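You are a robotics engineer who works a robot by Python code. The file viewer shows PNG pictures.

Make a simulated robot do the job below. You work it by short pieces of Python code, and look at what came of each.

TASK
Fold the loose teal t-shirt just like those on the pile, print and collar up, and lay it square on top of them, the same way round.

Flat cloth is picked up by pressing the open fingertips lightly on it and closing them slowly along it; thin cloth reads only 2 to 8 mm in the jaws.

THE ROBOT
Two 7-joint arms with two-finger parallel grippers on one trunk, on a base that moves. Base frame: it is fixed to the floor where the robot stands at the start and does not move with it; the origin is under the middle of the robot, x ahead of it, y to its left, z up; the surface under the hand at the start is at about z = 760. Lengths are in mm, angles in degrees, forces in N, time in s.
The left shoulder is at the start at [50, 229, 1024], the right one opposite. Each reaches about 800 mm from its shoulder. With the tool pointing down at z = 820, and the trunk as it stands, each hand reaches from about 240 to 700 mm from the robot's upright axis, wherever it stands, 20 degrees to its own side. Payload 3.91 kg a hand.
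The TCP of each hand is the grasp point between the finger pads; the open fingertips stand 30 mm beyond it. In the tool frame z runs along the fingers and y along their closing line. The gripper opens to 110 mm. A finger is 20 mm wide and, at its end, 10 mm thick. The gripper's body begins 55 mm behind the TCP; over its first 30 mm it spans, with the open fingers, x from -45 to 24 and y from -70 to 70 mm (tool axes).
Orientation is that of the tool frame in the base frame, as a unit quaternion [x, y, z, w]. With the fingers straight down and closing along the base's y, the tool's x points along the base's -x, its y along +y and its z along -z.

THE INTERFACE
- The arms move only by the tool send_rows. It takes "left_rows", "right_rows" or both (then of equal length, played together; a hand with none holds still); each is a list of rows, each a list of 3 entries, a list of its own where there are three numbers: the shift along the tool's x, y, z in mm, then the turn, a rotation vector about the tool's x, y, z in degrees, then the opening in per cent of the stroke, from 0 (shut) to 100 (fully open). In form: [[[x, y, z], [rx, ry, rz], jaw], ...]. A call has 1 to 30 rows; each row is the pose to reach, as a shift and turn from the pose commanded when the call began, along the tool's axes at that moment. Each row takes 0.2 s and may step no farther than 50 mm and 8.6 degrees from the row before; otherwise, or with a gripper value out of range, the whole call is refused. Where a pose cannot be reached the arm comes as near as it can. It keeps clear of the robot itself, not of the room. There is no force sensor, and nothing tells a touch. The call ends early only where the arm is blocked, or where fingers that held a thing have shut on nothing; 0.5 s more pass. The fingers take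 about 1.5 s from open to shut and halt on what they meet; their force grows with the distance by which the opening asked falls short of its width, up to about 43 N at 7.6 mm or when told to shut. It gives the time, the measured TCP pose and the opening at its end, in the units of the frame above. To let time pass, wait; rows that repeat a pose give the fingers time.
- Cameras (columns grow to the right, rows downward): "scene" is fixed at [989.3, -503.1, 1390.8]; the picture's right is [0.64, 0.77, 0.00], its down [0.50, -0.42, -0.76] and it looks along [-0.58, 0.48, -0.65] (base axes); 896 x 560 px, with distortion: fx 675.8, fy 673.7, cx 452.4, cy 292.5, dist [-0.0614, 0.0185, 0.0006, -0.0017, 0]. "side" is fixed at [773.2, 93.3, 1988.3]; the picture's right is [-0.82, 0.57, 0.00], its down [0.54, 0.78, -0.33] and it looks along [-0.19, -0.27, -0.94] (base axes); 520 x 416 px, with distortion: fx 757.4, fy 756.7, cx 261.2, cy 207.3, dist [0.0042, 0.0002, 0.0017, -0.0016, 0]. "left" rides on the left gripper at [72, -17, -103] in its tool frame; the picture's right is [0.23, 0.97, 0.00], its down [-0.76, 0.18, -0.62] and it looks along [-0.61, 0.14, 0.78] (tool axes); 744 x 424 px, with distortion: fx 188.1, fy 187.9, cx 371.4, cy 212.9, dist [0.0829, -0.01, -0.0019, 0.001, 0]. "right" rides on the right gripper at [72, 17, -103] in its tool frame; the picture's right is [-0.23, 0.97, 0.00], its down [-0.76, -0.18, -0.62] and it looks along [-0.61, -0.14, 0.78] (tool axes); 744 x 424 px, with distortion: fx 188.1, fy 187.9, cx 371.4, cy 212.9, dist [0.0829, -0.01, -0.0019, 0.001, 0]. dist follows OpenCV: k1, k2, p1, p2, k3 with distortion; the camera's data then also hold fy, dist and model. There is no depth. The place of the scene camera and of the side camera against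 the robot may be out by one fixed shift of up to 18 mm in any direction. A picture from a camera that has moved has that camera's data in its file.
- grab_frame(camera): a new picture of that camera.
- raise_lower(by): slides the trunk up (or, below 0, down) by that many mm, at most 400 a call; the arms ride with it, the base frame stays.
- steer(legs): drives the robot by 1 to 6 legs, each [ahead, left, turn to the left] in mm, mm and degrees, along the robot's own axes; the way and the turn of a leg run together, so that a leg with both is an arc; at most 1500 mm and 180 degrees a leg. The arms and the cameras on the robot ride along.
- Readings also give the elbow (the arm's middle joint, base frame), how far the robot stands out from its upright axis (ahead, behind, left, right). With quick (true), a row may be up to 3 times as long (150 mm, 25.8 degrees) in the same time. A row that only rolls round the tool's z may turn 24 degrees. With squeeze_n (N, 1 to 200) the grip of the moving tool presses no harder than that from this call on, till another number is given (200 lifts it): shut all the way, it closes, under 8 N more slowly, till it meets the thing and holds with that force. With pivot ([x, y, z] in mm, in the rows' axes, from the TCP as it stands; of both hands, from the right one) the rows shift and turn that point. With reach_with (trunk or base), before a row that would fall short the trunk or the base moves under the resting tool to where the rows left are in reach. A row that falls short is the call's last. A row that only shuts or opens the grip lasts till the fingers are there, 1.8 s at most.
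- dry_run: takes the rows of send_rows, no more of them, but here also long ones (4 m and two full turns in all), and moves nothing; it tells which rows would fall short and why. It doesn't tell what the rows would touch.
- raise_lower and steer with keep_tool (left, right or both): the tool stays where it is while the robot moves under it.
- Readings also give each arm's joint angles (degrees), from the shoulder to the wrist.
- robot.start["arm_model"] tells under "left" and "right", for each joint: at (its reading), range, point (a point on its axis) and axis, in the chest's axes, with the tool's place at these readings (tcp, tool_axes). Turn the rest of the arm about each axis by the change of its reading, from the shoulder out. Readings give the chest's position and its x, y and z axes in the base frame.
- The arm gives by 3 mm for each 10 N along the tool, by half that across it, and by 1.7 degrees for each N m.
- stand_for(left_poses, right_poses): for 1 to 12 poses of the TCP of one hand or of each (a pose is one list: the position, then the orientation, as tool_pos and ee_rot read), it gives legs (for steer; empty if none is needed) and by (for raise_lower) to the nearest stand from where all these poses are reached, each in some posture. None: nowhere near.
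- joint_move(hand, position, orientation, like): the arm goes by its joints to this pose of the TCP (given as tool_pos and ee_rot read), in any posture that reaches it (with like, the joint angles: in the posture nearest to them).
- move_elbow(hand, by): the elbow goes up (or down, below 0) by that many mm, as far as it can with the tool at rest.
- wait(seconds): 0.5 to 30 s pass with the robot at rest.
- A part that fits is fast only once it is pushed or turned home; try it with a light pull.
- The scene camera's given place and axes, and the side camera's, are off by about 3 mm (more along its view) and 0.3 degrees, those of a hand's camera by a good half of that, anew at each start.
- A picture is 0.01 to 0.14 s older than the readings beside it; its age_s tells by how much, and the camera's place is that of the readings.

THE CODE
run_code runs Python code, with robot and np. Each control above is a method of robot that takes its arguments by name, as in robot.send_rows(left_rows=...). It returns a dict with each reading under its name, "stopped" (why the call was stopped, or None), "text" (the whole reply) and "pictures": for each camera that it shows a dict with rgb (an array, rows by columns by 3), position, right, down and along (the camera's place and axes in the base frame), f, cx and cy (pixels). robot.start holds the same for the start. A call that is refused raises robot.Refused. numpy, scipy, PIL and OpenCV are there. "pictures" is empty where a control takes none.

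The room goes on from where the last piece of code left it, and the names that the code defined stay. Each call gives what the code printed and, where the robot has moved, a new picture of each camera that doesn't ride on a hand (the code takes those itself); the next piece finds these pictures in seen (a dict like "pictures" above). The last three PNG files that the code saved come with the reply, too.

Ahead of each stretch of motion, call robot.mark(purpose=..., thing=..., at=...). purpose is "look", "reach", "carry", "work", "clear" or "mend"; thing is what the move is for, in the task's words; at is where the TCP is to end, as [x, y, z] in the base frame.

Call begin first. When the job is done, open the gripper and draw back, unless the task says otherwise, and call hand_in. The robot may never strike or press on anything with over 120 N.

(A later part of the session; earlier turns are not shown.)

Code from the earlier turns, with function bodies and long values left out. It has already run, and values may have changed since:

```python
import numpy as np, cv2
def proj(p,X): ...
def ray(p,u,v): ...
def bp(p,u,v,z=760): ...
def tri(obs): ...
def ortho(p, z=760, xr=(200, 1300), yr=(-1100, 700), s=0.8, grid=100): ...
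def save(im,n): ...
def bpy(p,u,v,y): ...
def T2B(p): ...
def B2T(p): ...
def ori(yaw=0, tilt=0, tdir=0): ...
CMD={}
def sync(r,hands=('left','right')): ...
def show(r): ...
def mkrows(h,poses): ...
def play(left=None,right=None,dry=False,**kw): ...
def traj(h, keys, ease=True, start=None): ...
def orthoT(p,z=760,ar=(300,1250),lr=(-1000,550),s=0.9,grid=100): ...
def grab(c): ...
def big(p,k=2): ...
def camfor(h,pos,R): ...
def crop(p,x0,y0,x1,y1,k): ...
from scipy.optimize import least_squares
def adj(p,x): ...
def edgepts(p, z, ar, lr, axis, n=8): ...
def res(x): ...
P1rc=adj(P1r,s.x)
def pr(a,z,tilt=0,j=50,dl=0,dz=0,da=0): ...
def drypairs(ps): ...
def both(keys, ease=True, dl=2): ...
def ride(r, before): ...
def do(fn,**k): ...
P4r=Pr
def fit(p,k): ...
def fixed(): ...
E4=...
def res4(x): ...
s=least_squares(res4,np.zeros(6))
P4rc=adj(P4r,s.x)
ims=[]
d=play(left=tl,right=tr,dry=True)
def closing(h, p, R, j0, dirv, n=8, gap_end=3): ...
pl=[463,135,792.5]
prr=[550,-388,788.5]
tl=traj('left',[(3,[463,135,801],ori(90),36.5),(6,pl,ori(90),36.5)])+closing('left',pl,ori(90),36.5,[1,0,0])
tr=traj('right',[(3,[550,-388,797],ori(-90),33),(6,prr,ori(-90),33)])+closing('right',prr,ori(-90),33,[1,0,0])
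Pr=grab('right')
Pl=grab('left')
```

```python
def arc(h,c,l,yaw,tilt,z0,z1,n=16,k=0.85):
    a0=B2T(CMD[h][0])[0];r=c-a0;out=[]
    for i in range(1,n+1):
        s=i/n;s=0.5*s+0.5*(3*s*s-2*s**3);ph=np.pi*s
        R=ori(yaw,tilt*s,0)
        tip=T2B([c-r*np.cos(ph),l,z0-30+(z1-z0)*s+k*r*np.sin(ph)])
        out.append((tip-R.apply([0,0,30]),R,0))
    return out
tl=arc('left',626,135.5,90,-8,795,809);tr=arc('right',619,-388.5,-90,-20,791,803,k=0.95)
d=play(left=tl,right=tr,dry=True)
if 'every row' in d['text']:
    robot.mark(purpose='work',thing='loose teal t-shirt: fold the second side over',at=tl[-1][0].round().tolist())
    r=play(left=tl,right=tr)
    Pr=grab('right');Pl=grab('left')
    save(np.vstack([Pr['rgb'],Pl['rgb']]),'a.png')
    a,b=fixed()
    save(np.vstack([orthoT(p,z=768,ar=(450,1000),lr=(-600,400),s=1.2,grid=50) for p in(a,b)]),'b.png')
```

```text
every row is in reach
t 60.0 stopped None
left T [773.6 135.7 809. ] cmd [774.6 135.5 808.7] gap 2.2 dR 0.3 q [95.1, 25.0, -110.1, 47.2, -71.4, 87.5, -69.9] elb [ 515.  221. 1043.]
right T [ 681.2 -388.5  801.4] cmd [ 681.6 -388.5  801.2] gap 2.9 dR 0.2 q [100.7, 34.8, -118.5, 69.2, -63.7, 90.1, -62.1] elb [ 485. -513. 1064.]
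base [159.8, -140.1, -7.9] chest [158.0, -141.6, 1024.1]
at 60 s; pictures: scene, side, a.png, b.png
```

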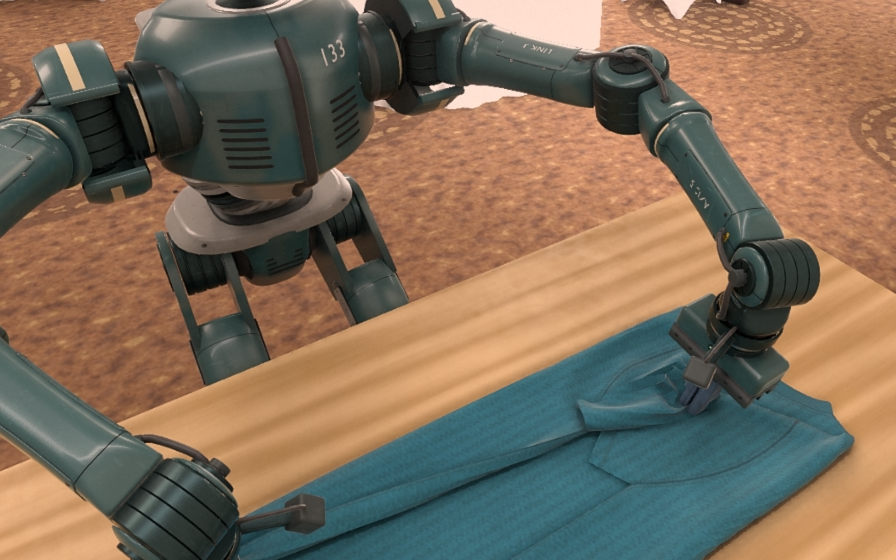

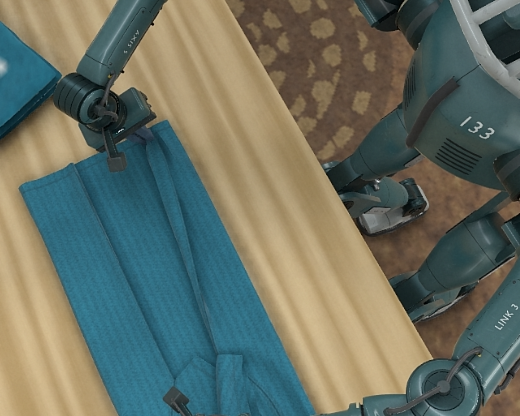

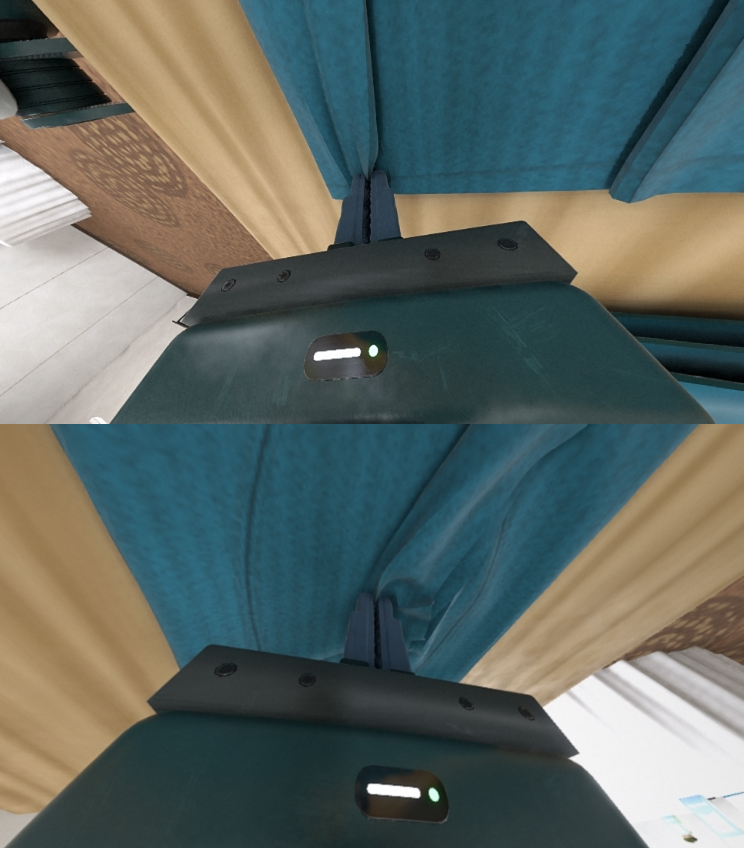

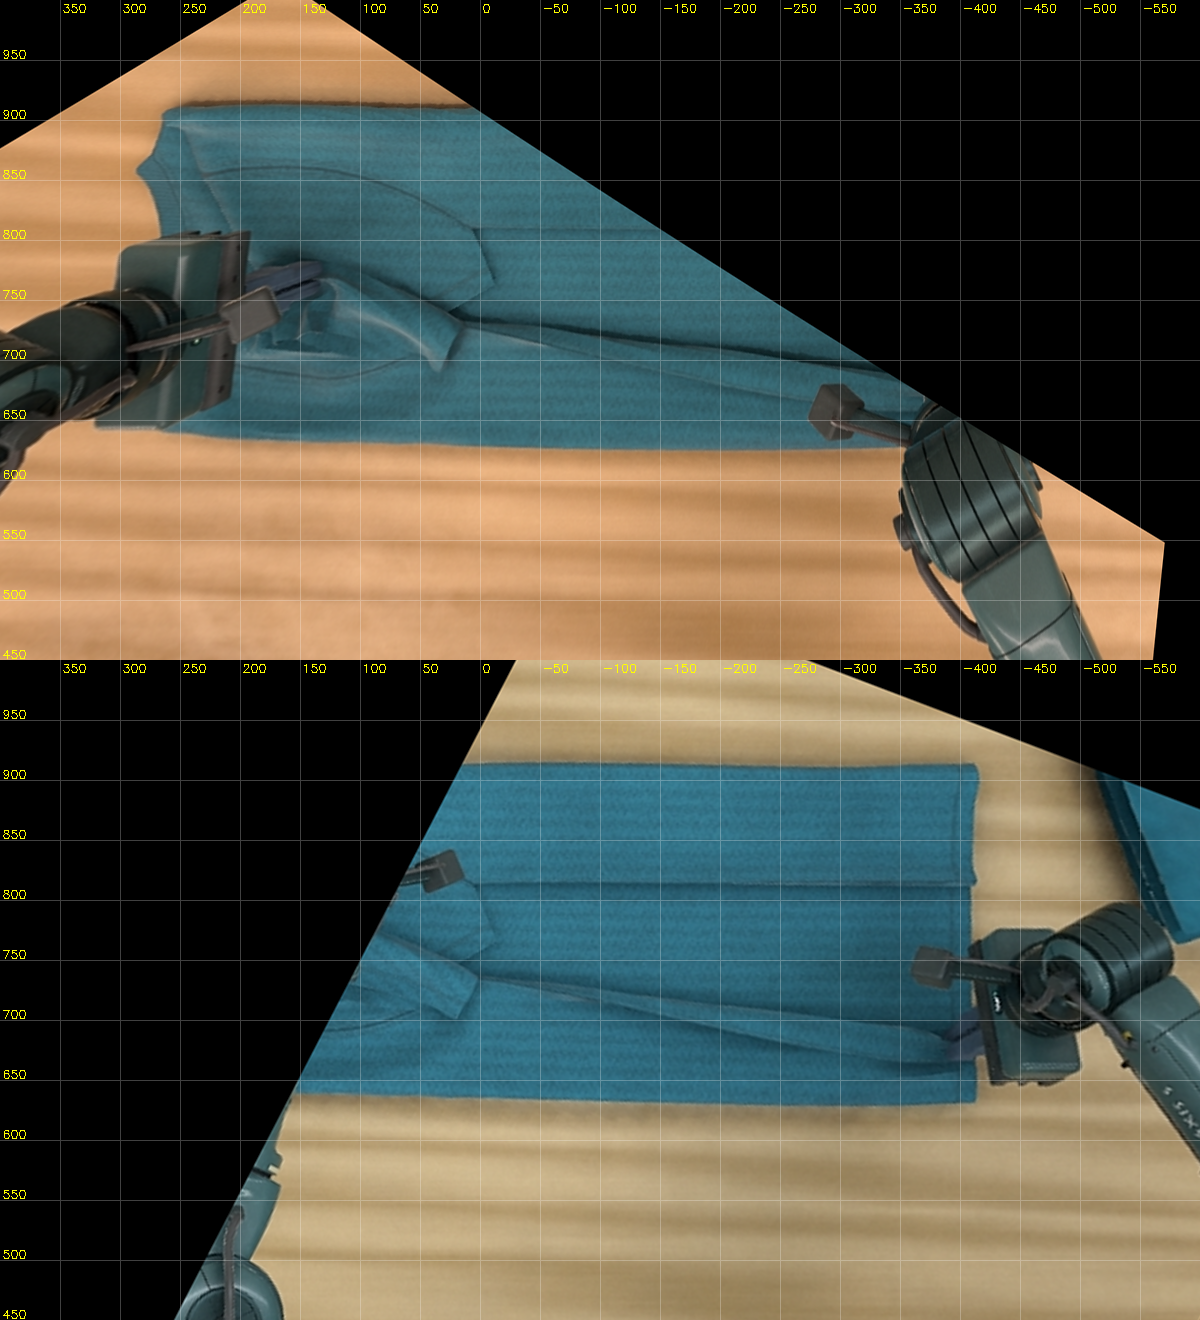

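```python
robot.mark(purpose='clear',thing='loose teal t-shirt',at=T2B([780,135,880]).round().tolist())
tl=traj('left',[(3,[762,135.5,809],ori(90,-8,0),0),(7,[781,135.5,811],ori(90,-4,0),42),(9,[790,135.5,820],ori(90,-2,0),44),(13,[790,135,885],ori(90,2,0),45)])
tr=traj('right',[(3,[681.6,-388.5,801.2],ori(-90,-20,0),0),(7,[701,-388.5,808],ori(-90,-15,0),38),(9,[712,-388.5,816],ori(-90,-12,0),42),(13,[712,-388,880],ori(-90,-4,0),45)])
d=play(left=tl,right=tr,dry=True)
if 'every row' in d['text']:
    r=play(left=tl,right=tr)
    Pr=grab('right');Pl=grab('left')
    save(np.vstack([Pr['rgb'],Pl['rgb']]),'a.png')
    a,b=fixed()
    save(np.vstack([orthoT(p,z=768,ar=(450,1000),lr=(-600,400),s=1.2,grid=50) for p in(a,b)]),'b.png')
```

```text
left max step 21.9 1.3
right max step 21.6 2.6
every row is in reach
t 63.3 stopped None
left T [789.6 135.  884.9] cmd [790. 135. 885.] gap 49.3 dR 0.5 q [104.5, 28.3, -111.0, 54.5, -72.1, 84.8, -66.4] elb [ 501.  238. 1087.]
right T [ 712.  -387.7  879.9] cmd [ 712. -388.  880.] gap 49.3 dR 0.1 q [111.2, 38.6, -116.9, 76.2, -68.5, 85.0, -58.3] elb [ 463. -530. 1107.]
base [159.9, -140.1, -7.9] chest [158.2, -141.7, 1023.6]
at 63 s; pictures: scene, side, a.png, b.png
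```

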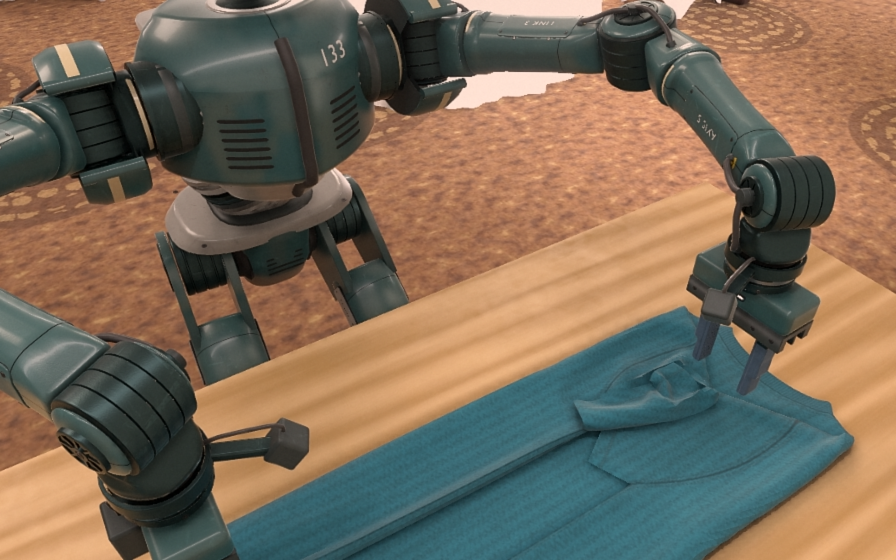

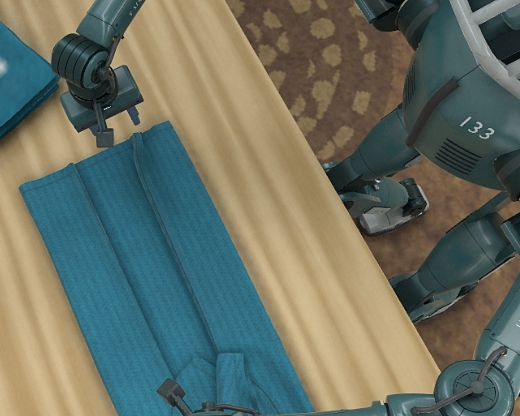

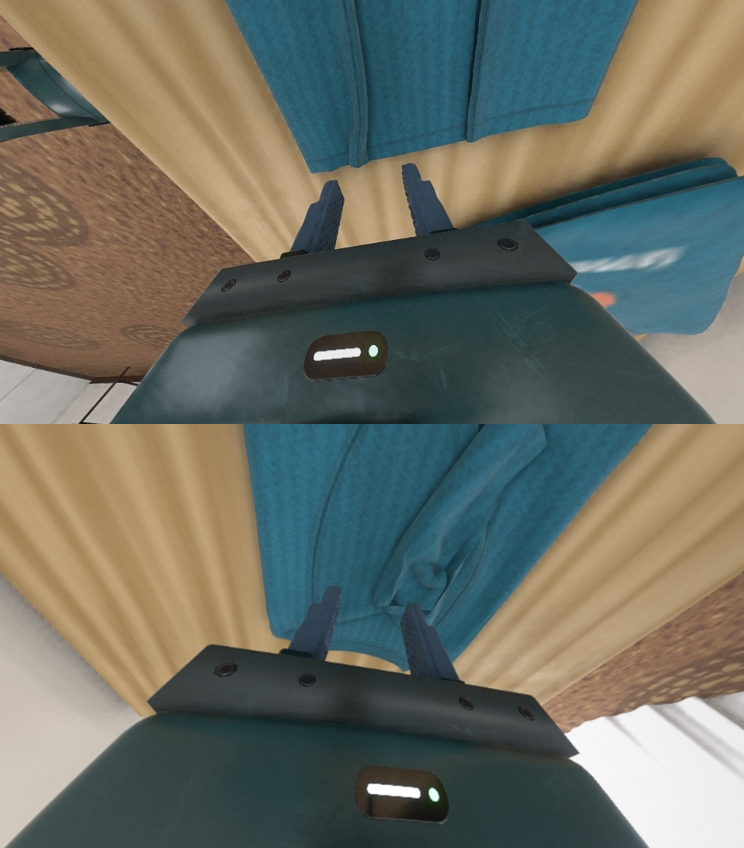

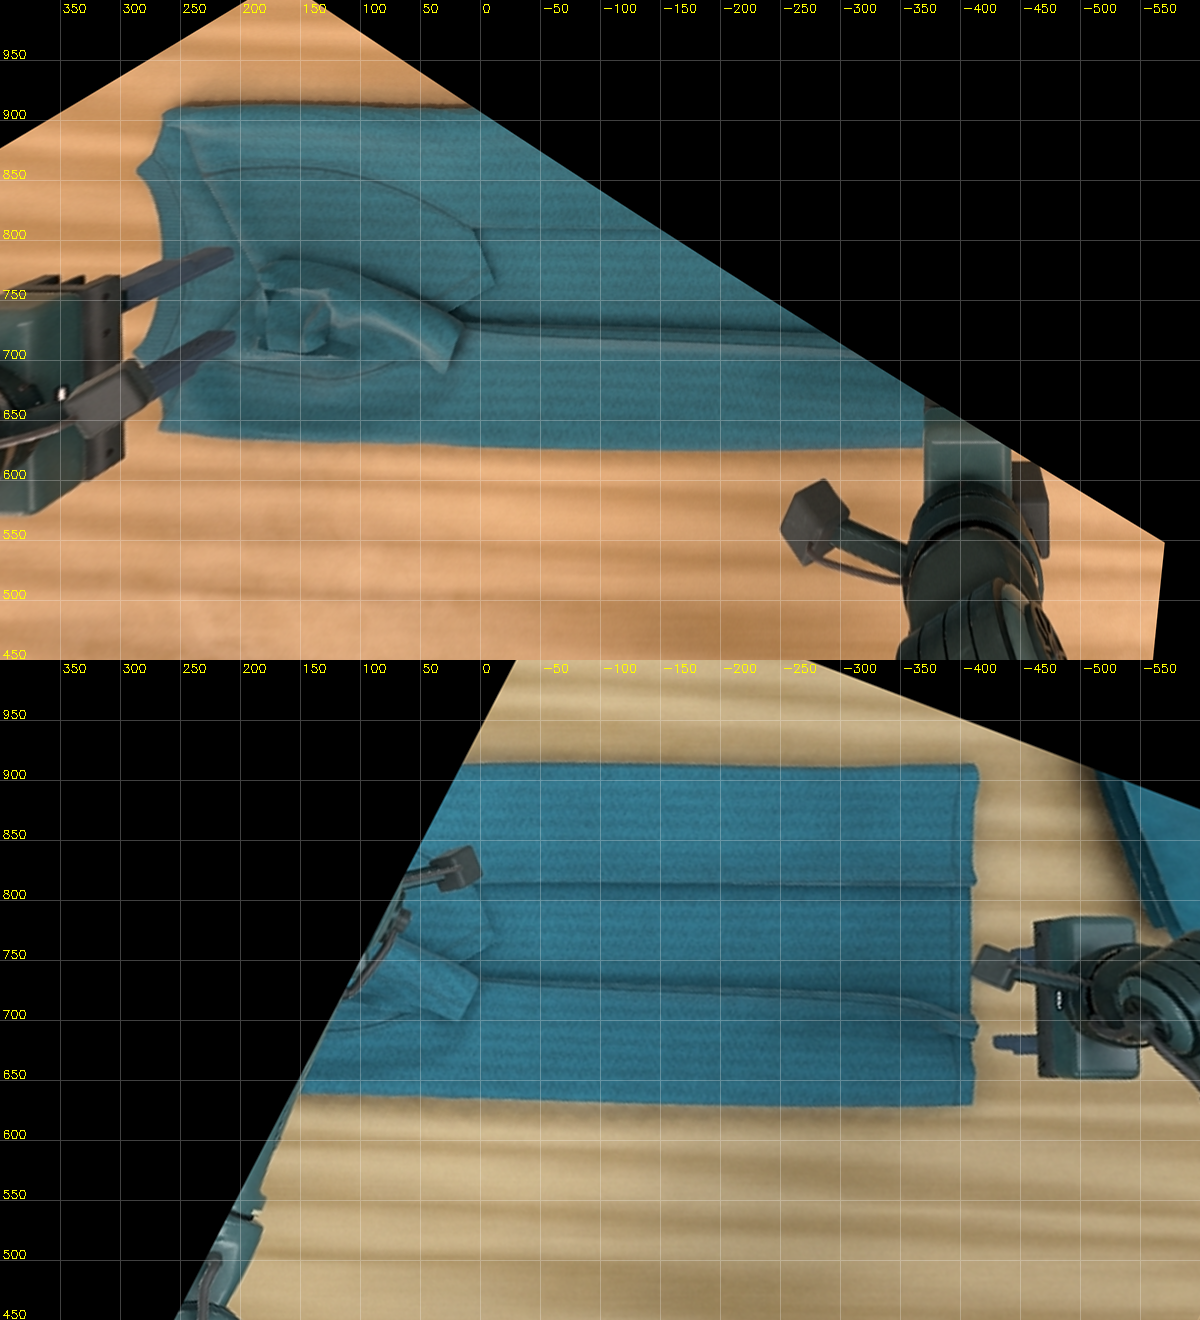

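```python
P7l,P7r=Pl,Pr
save(crop(Pl,330,0,570,240,5),'a.png');save(crop(a,540,300,780,500,5),'b.png');save(crop(Pr,280,40,520,200,5),'c.png')
```

```text
at 63 s; pictures: a.png, b.png, c.png
```

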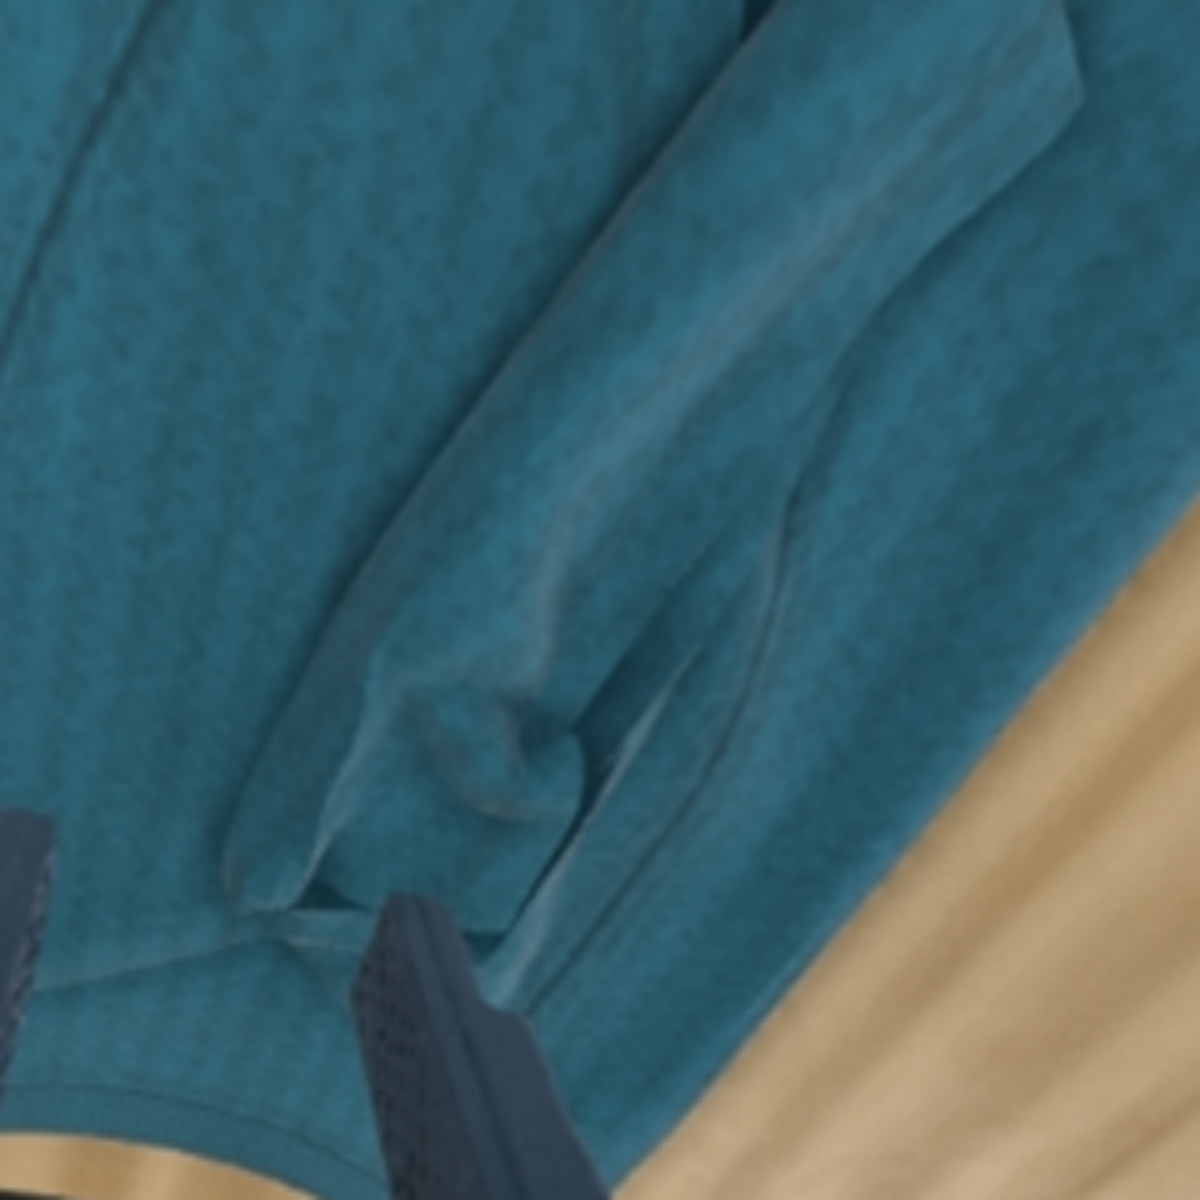

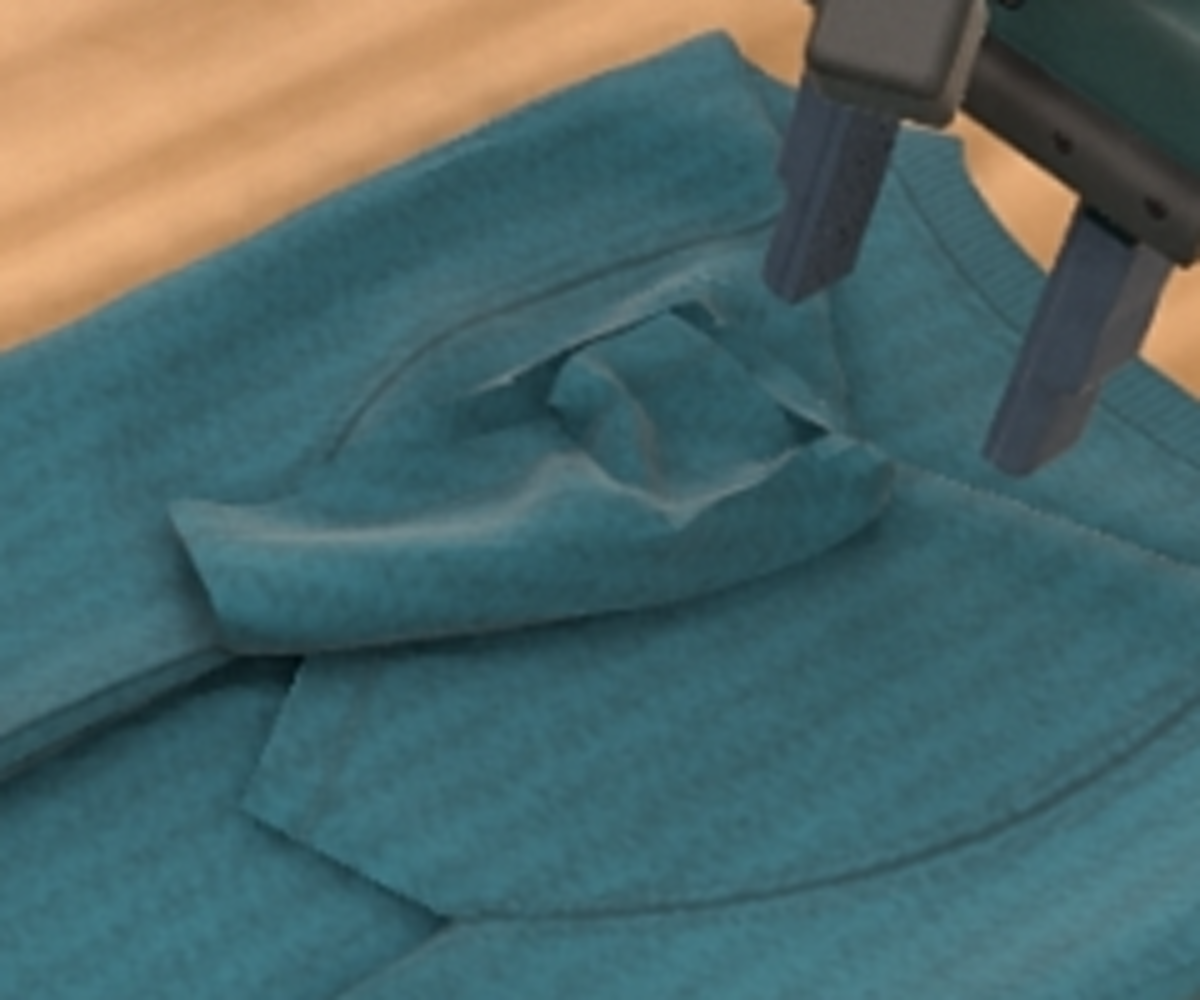

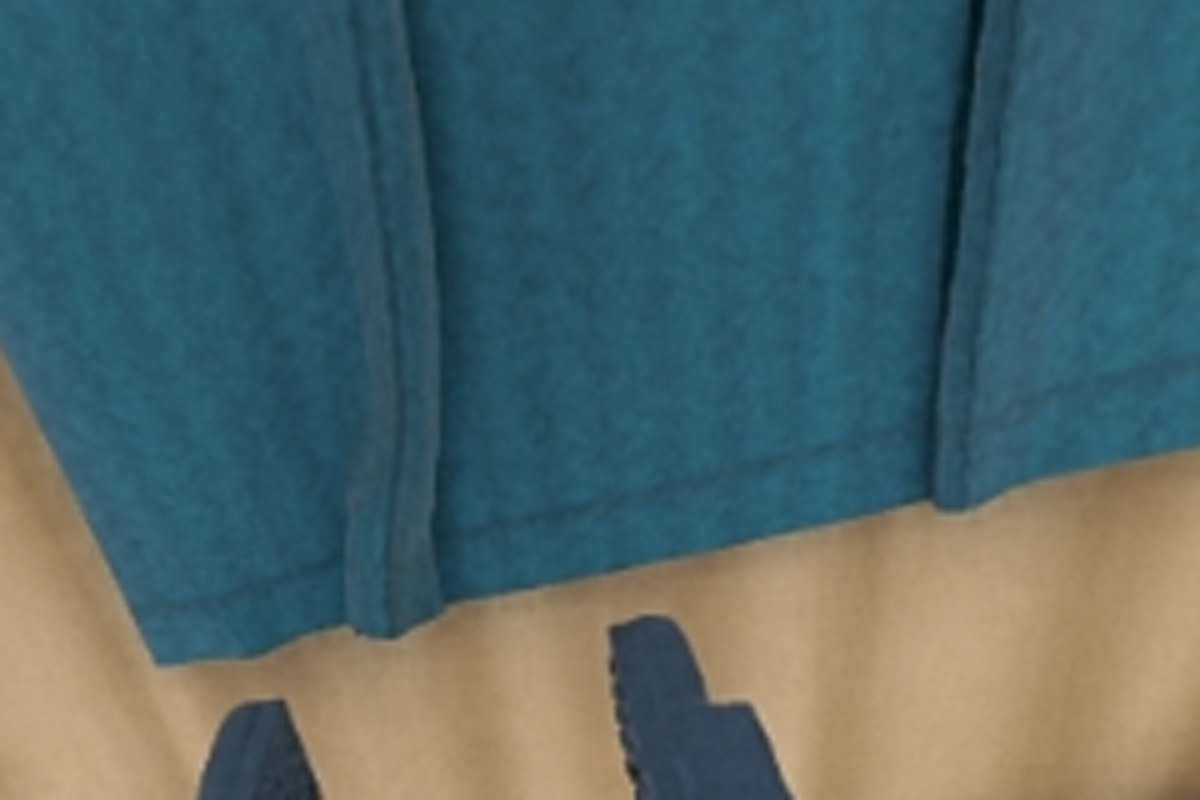

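```python
pts={'A':((170,500),(1082,95)),'B':((680,525),(375,655)),'C':((835,435),(285,908)),'D':((670,312),(505,930)),'E':((552,400),(575,730)),'F':((470,395),(700,648)),'G':((570,455),(540,680)),'H':((890,480),(228,880))}
for k,(s_,l_) in pts.items():
    X,e=tri([(a,540+s_[0]/5-.4,300+s_[1]/5-.4),(P7l,330+l_[0]/5-.4,l_[1]/5-.4)]);print(k,B2T(X).round(),e)
save(np.hstack([orthoT(p,z=782,ar=(610,930),lr=(-20,300),s=2.4,grid=50) for p in(P7l,a)]),'a.png')
```

```text
A [696.  20. 786.] [2.0, 2.0]
B [768. 109. 791.] [2.1, 2.1]
C [765. 171. 778.] [0.2, 0.2]
D [716. 161. 786.] [2.6, 2.6]
E [724. 113. 790.] [2.2, 2.2]
F [714.  93. 797.] [4.1, 4.1]
G [735. 107. 786.] [3.6, 3.6]
H [783. 166. 782.] [1.5, 1.5]
at 63 s; pictures: a.png
```

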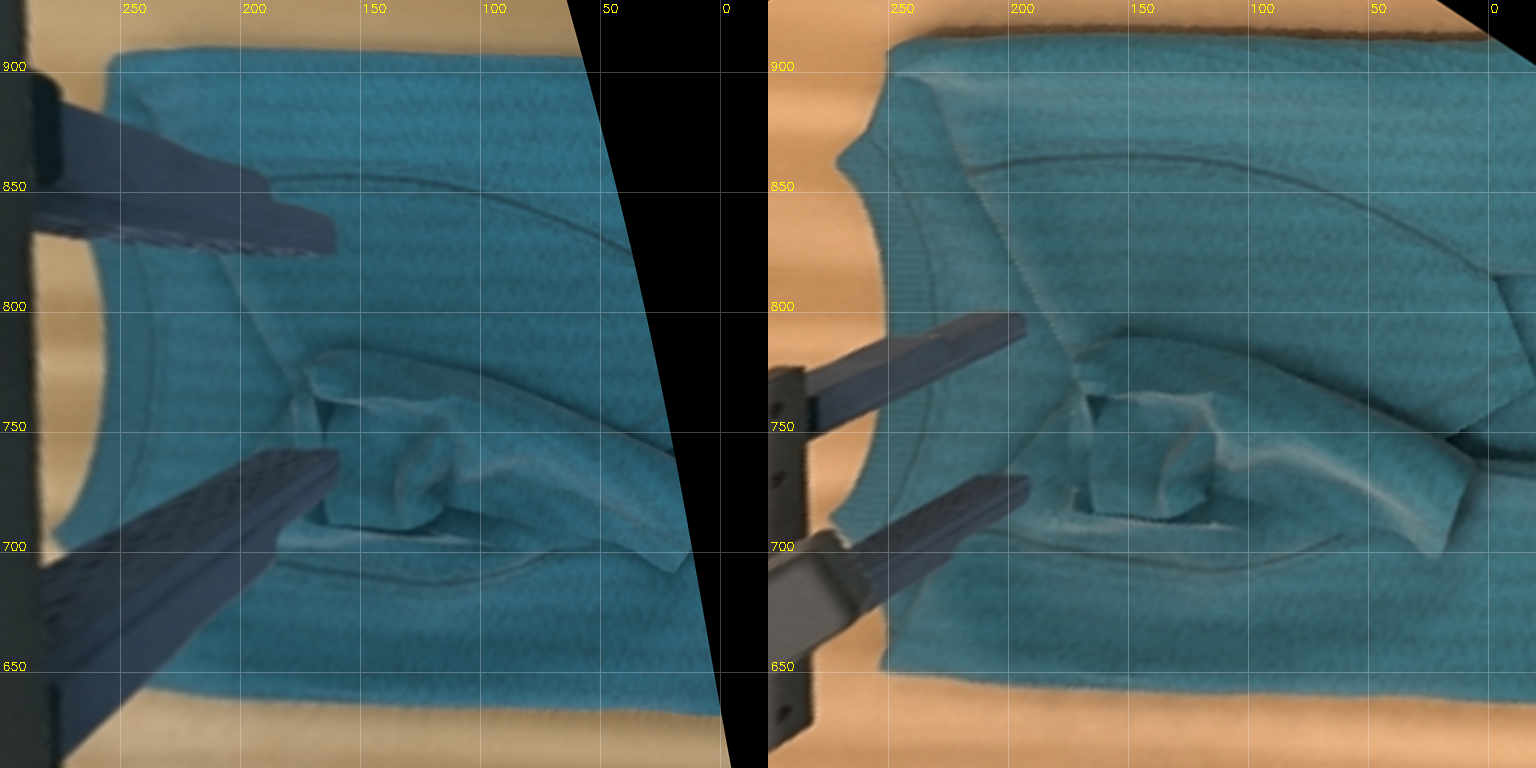

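```python
robot.mark(purpose='mend',thing='sleeve of the loose teal t-shirt',at=T2B([732,143,808]).round().tolist())
p=[732,143,807.5]
tl=traj('left',[(5,[735,143,835],ori(90),24),(9,p,ori(90),23)])
tl+=[(T2B([732+k*1.0,143,807.5]),ori(90),j) for k,j in enumerate([18,13,8,3,0,0],1)]
r=play(left=tl)
Pl=grab('left');a,b=fixed()
save(crop(Pl,270,40,510,240,5),'a.png');save(crop(a,540,300,780,500,5),'b.png')
```

```text
left max step 20.6 0.6
t 71.9 stopped None
left T [737.7 143.1 807.4] cmd [738.  143.  807.5] gap 1.9 dR 0.3 q [100.6, 37.9, -113.4, 73.2, -76.7, 76.7, -57.8] elb [ 481.  283. 1063.]
right T [ 712.  -387.6  879.7] cmd [ 712. -388.  880.] gap 49.3 dR 0.2 q [111.2, 38.5, -116.9, 76.2, -68.5, 85.0, -58.3] elb [ 463. -530. 1107.]
base [159.9, -140.1, -7.9] chest [158.1, -141.7, 1023.6]
at 72 s; pictures: scene, side, a.png, b.png
```

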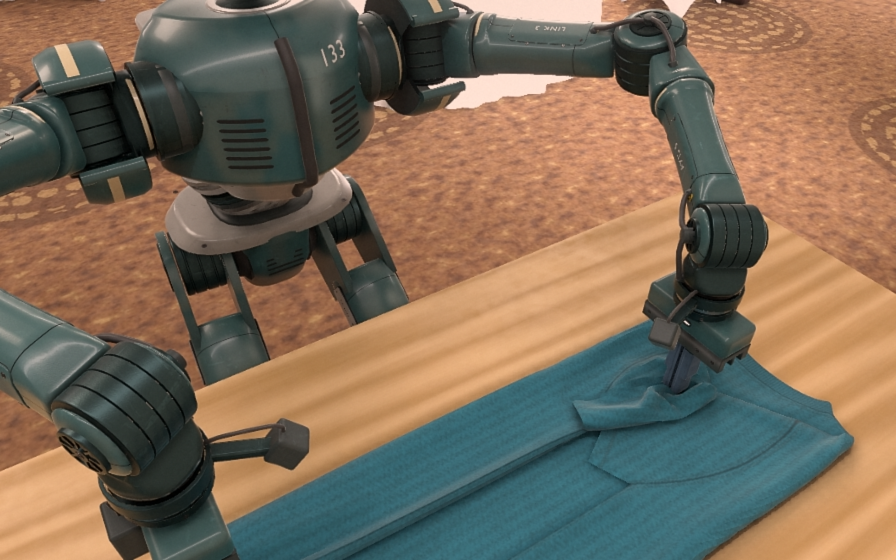

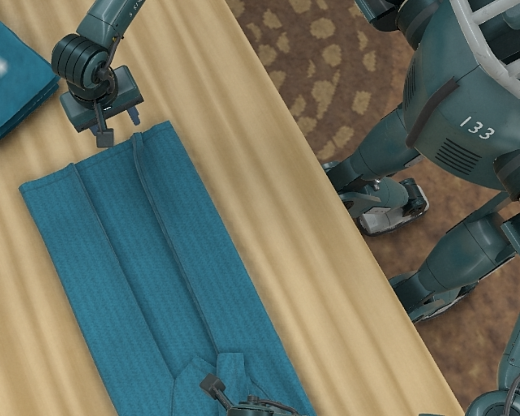

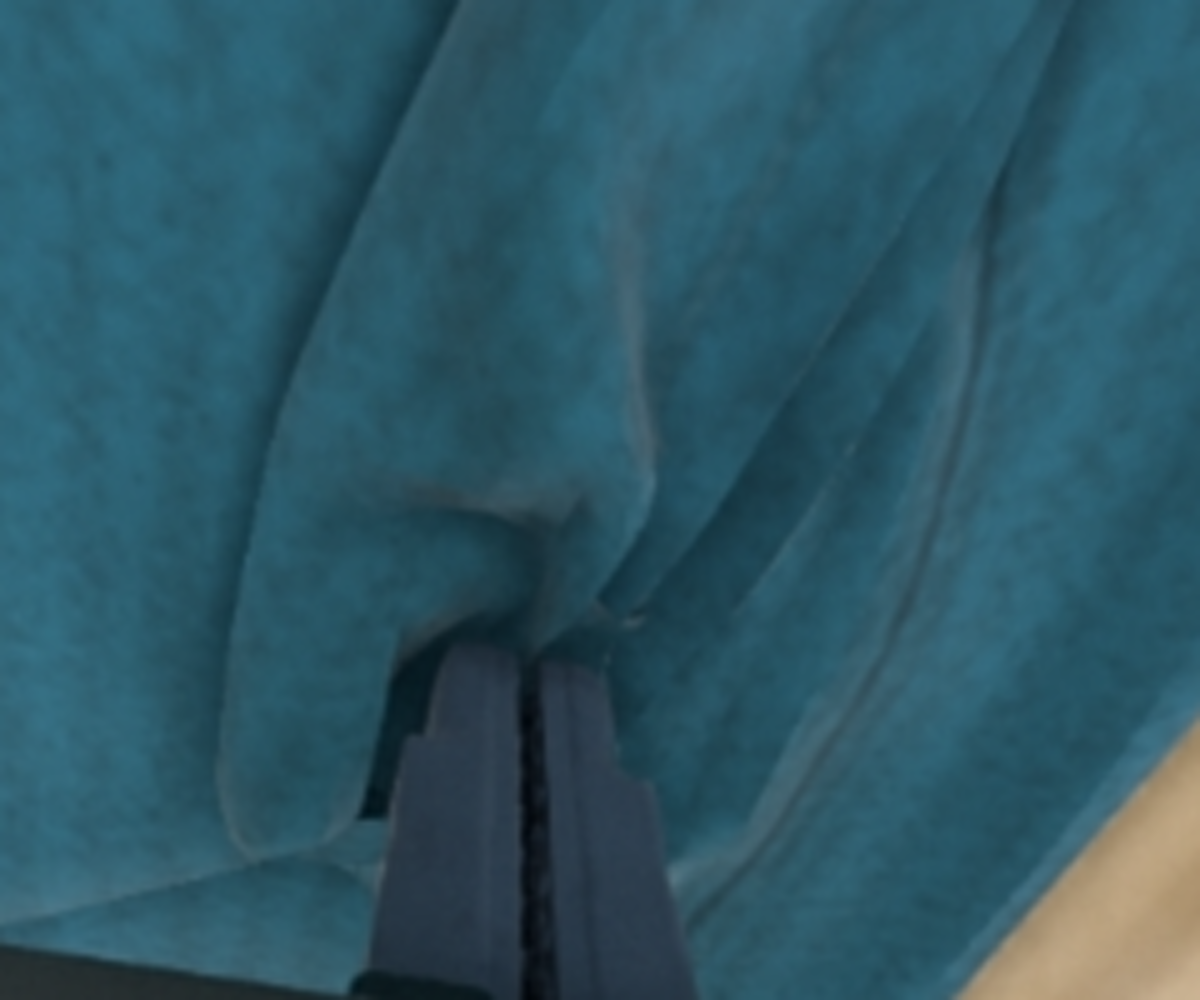

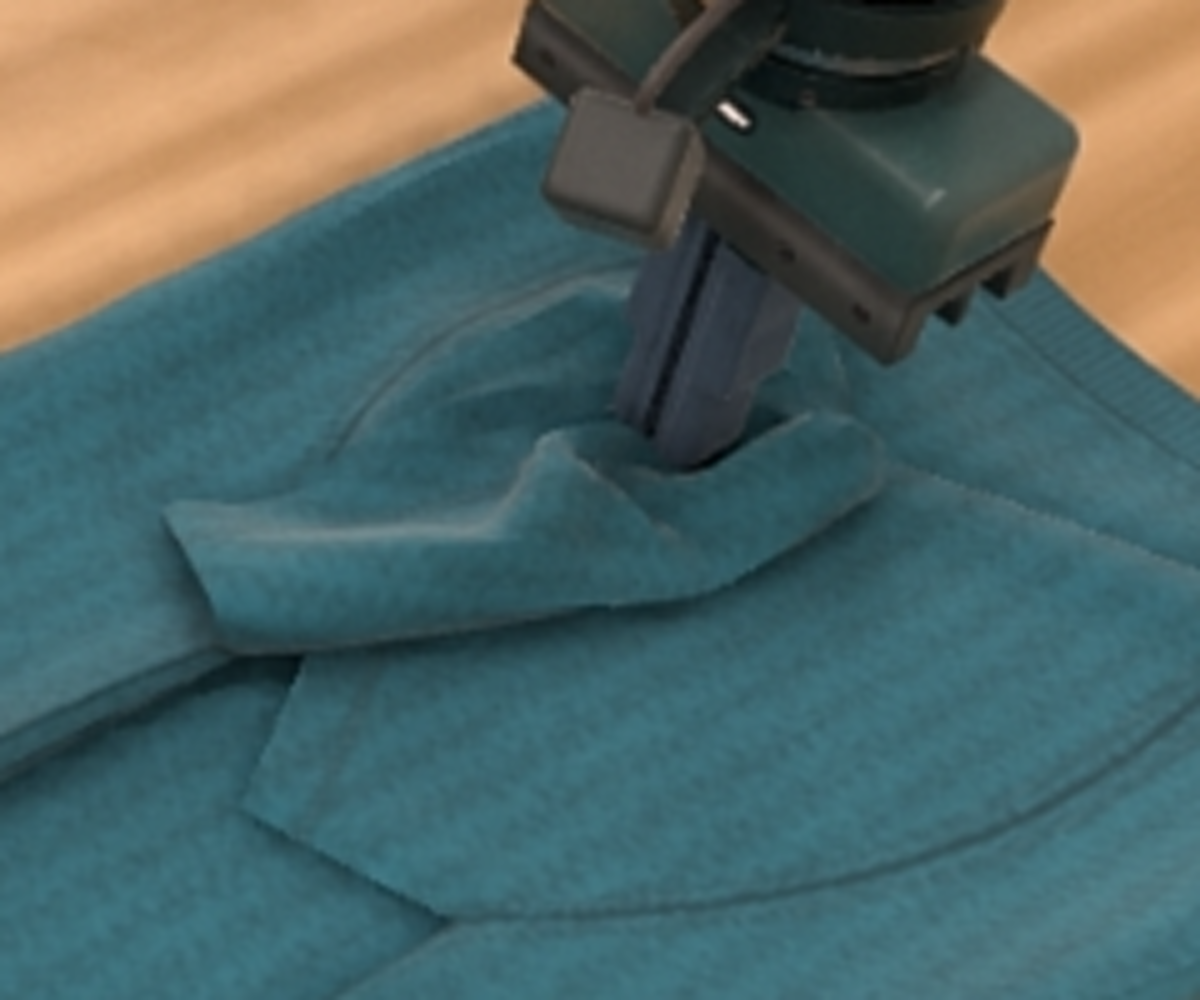

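```python
robot.mark(purpose='mend',thing='sleeve of the loose teal t-shirt',at=T2B([795,138,845]).round().tolist())
tl=traj('left',[(3,[750,142,835],ori(90,1,0),0),(7,[797,138,846],ori(90,6,0),0)])
r=play(left=tl)
Pl=grab('left');a,b=fixed()
save(crop(Pl,270,0,570,240,4),'a.png');save(crop(a,540,300,800,500,5),'b.png')
```

```text
left max step 16.2 1.7
t 73.9 stopped None
left T [796.1 137.3 845.4] cmd [797. 138. 846.] gap 1.9 dR 0.3 q [100.7, 30.6, -110.2, 58.7, -77.1, 77.3, -63.8] elb [ 500.  249. 1068.]
right T [ 712.  -387.6  879.7] cmd [ 712. -388.  880.] gap 49.3 dR 0.2 q [111.2, 38.5, -116.9, 76.2, -68.5, 85.0, -58.3] elb [ 463. -530. 1107.]
base [159.9, -140.1, -7.9] chest [158.2, -141.7, 1023.6]
at 74 s; pictures: scene, side, a.png, b.png
```

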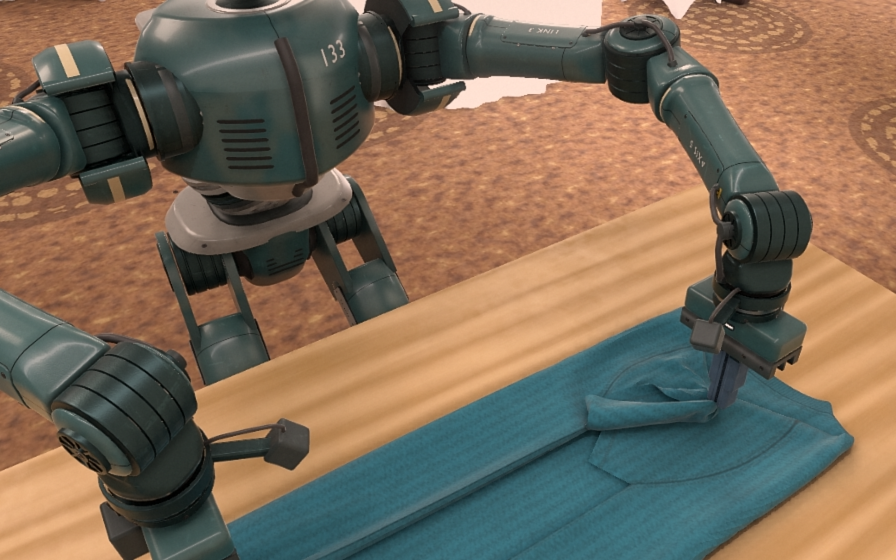

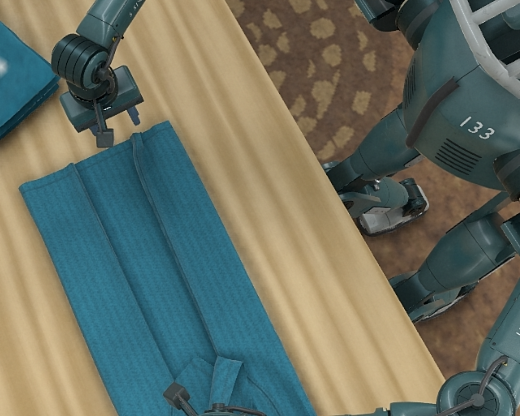

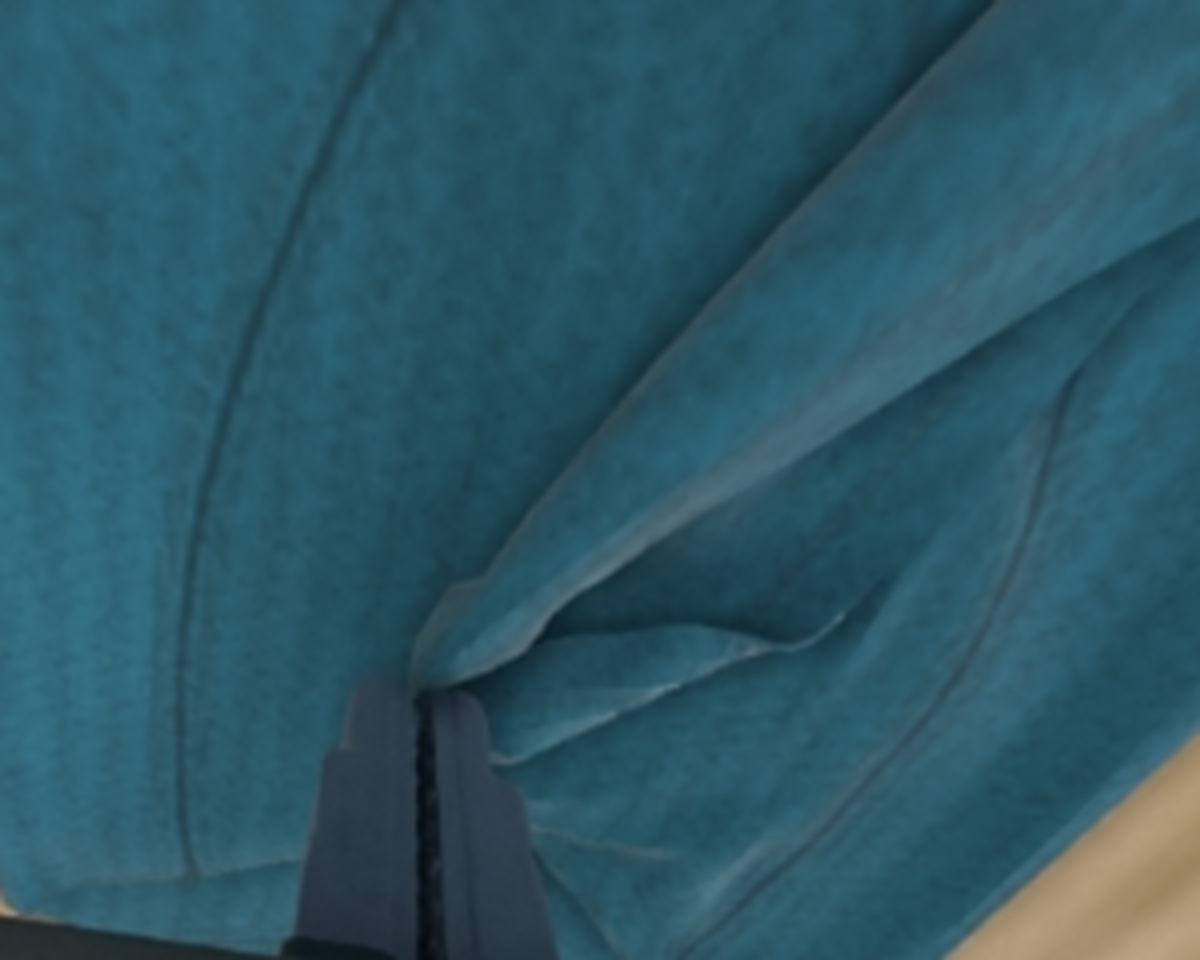

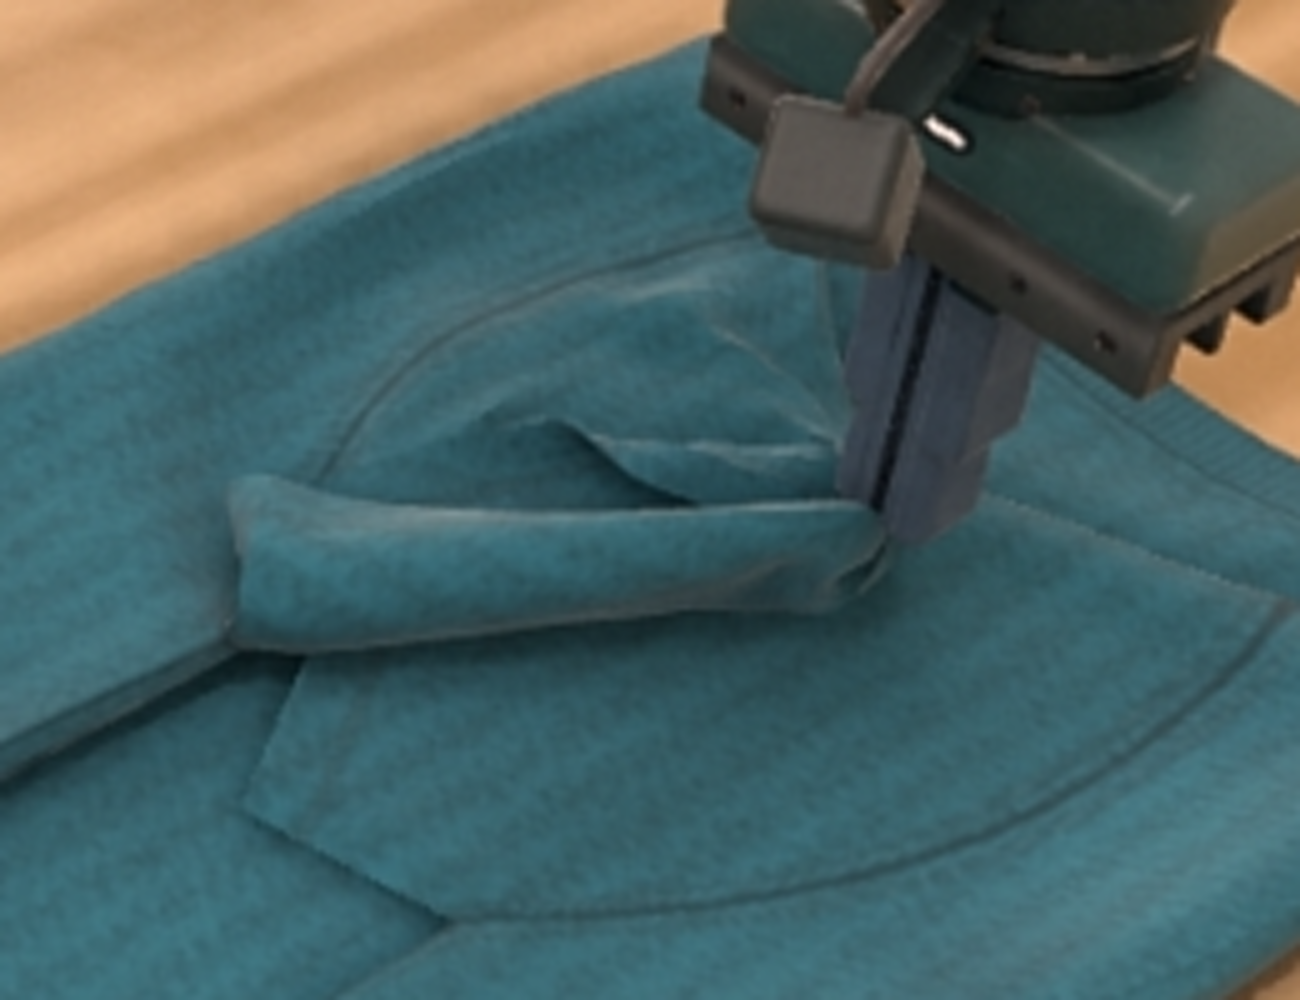

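```python
robot.mark(purpose='mend',thing='sleeve of the loose teal t-shirt',at=T2B([842,128,812]).round().tolist())
tl=traj('left',[(3,[823,132,835],ori(90,9,0),0),(7,[843,128,812],ori(90,10,0),0)])
d=play(left=tl,dry=True)
if 'every row' in d['text']:
    r=play(left=tl)
    Pl=grab('left');a,b=fixed()
    save(crop(Pl,270,0,620,260,3.5),'a.png');save(crop(a,540,290,860,520,4),'b.png')
```

```text
left max step 12.2 1.4
every row is in reach
t 76.2 stopped None
left T [842.2 127.8 811.9] cmd [843. 128. 812.] gap 1.9 dR 0.2 q [94.1, 21.8, -108.7, 41.9, -77.7, 72.0, -70.6] elb [ 521.  205. 1038.]
right T [ 712.  -387.6  879.7] cmd [ 712. -388.  880.] gap 49.3 dR 0.2 q [111.2, 38.5, -116.9, 76.2, -68.5, 85.0, -58.3] elb [ 463. -530. 1107.]
base [159.8, -140.1, -7.9] chest [158.2, -141.7, 1023.6]
at 76 s; pictures: scene, side, a.png, b.png
```

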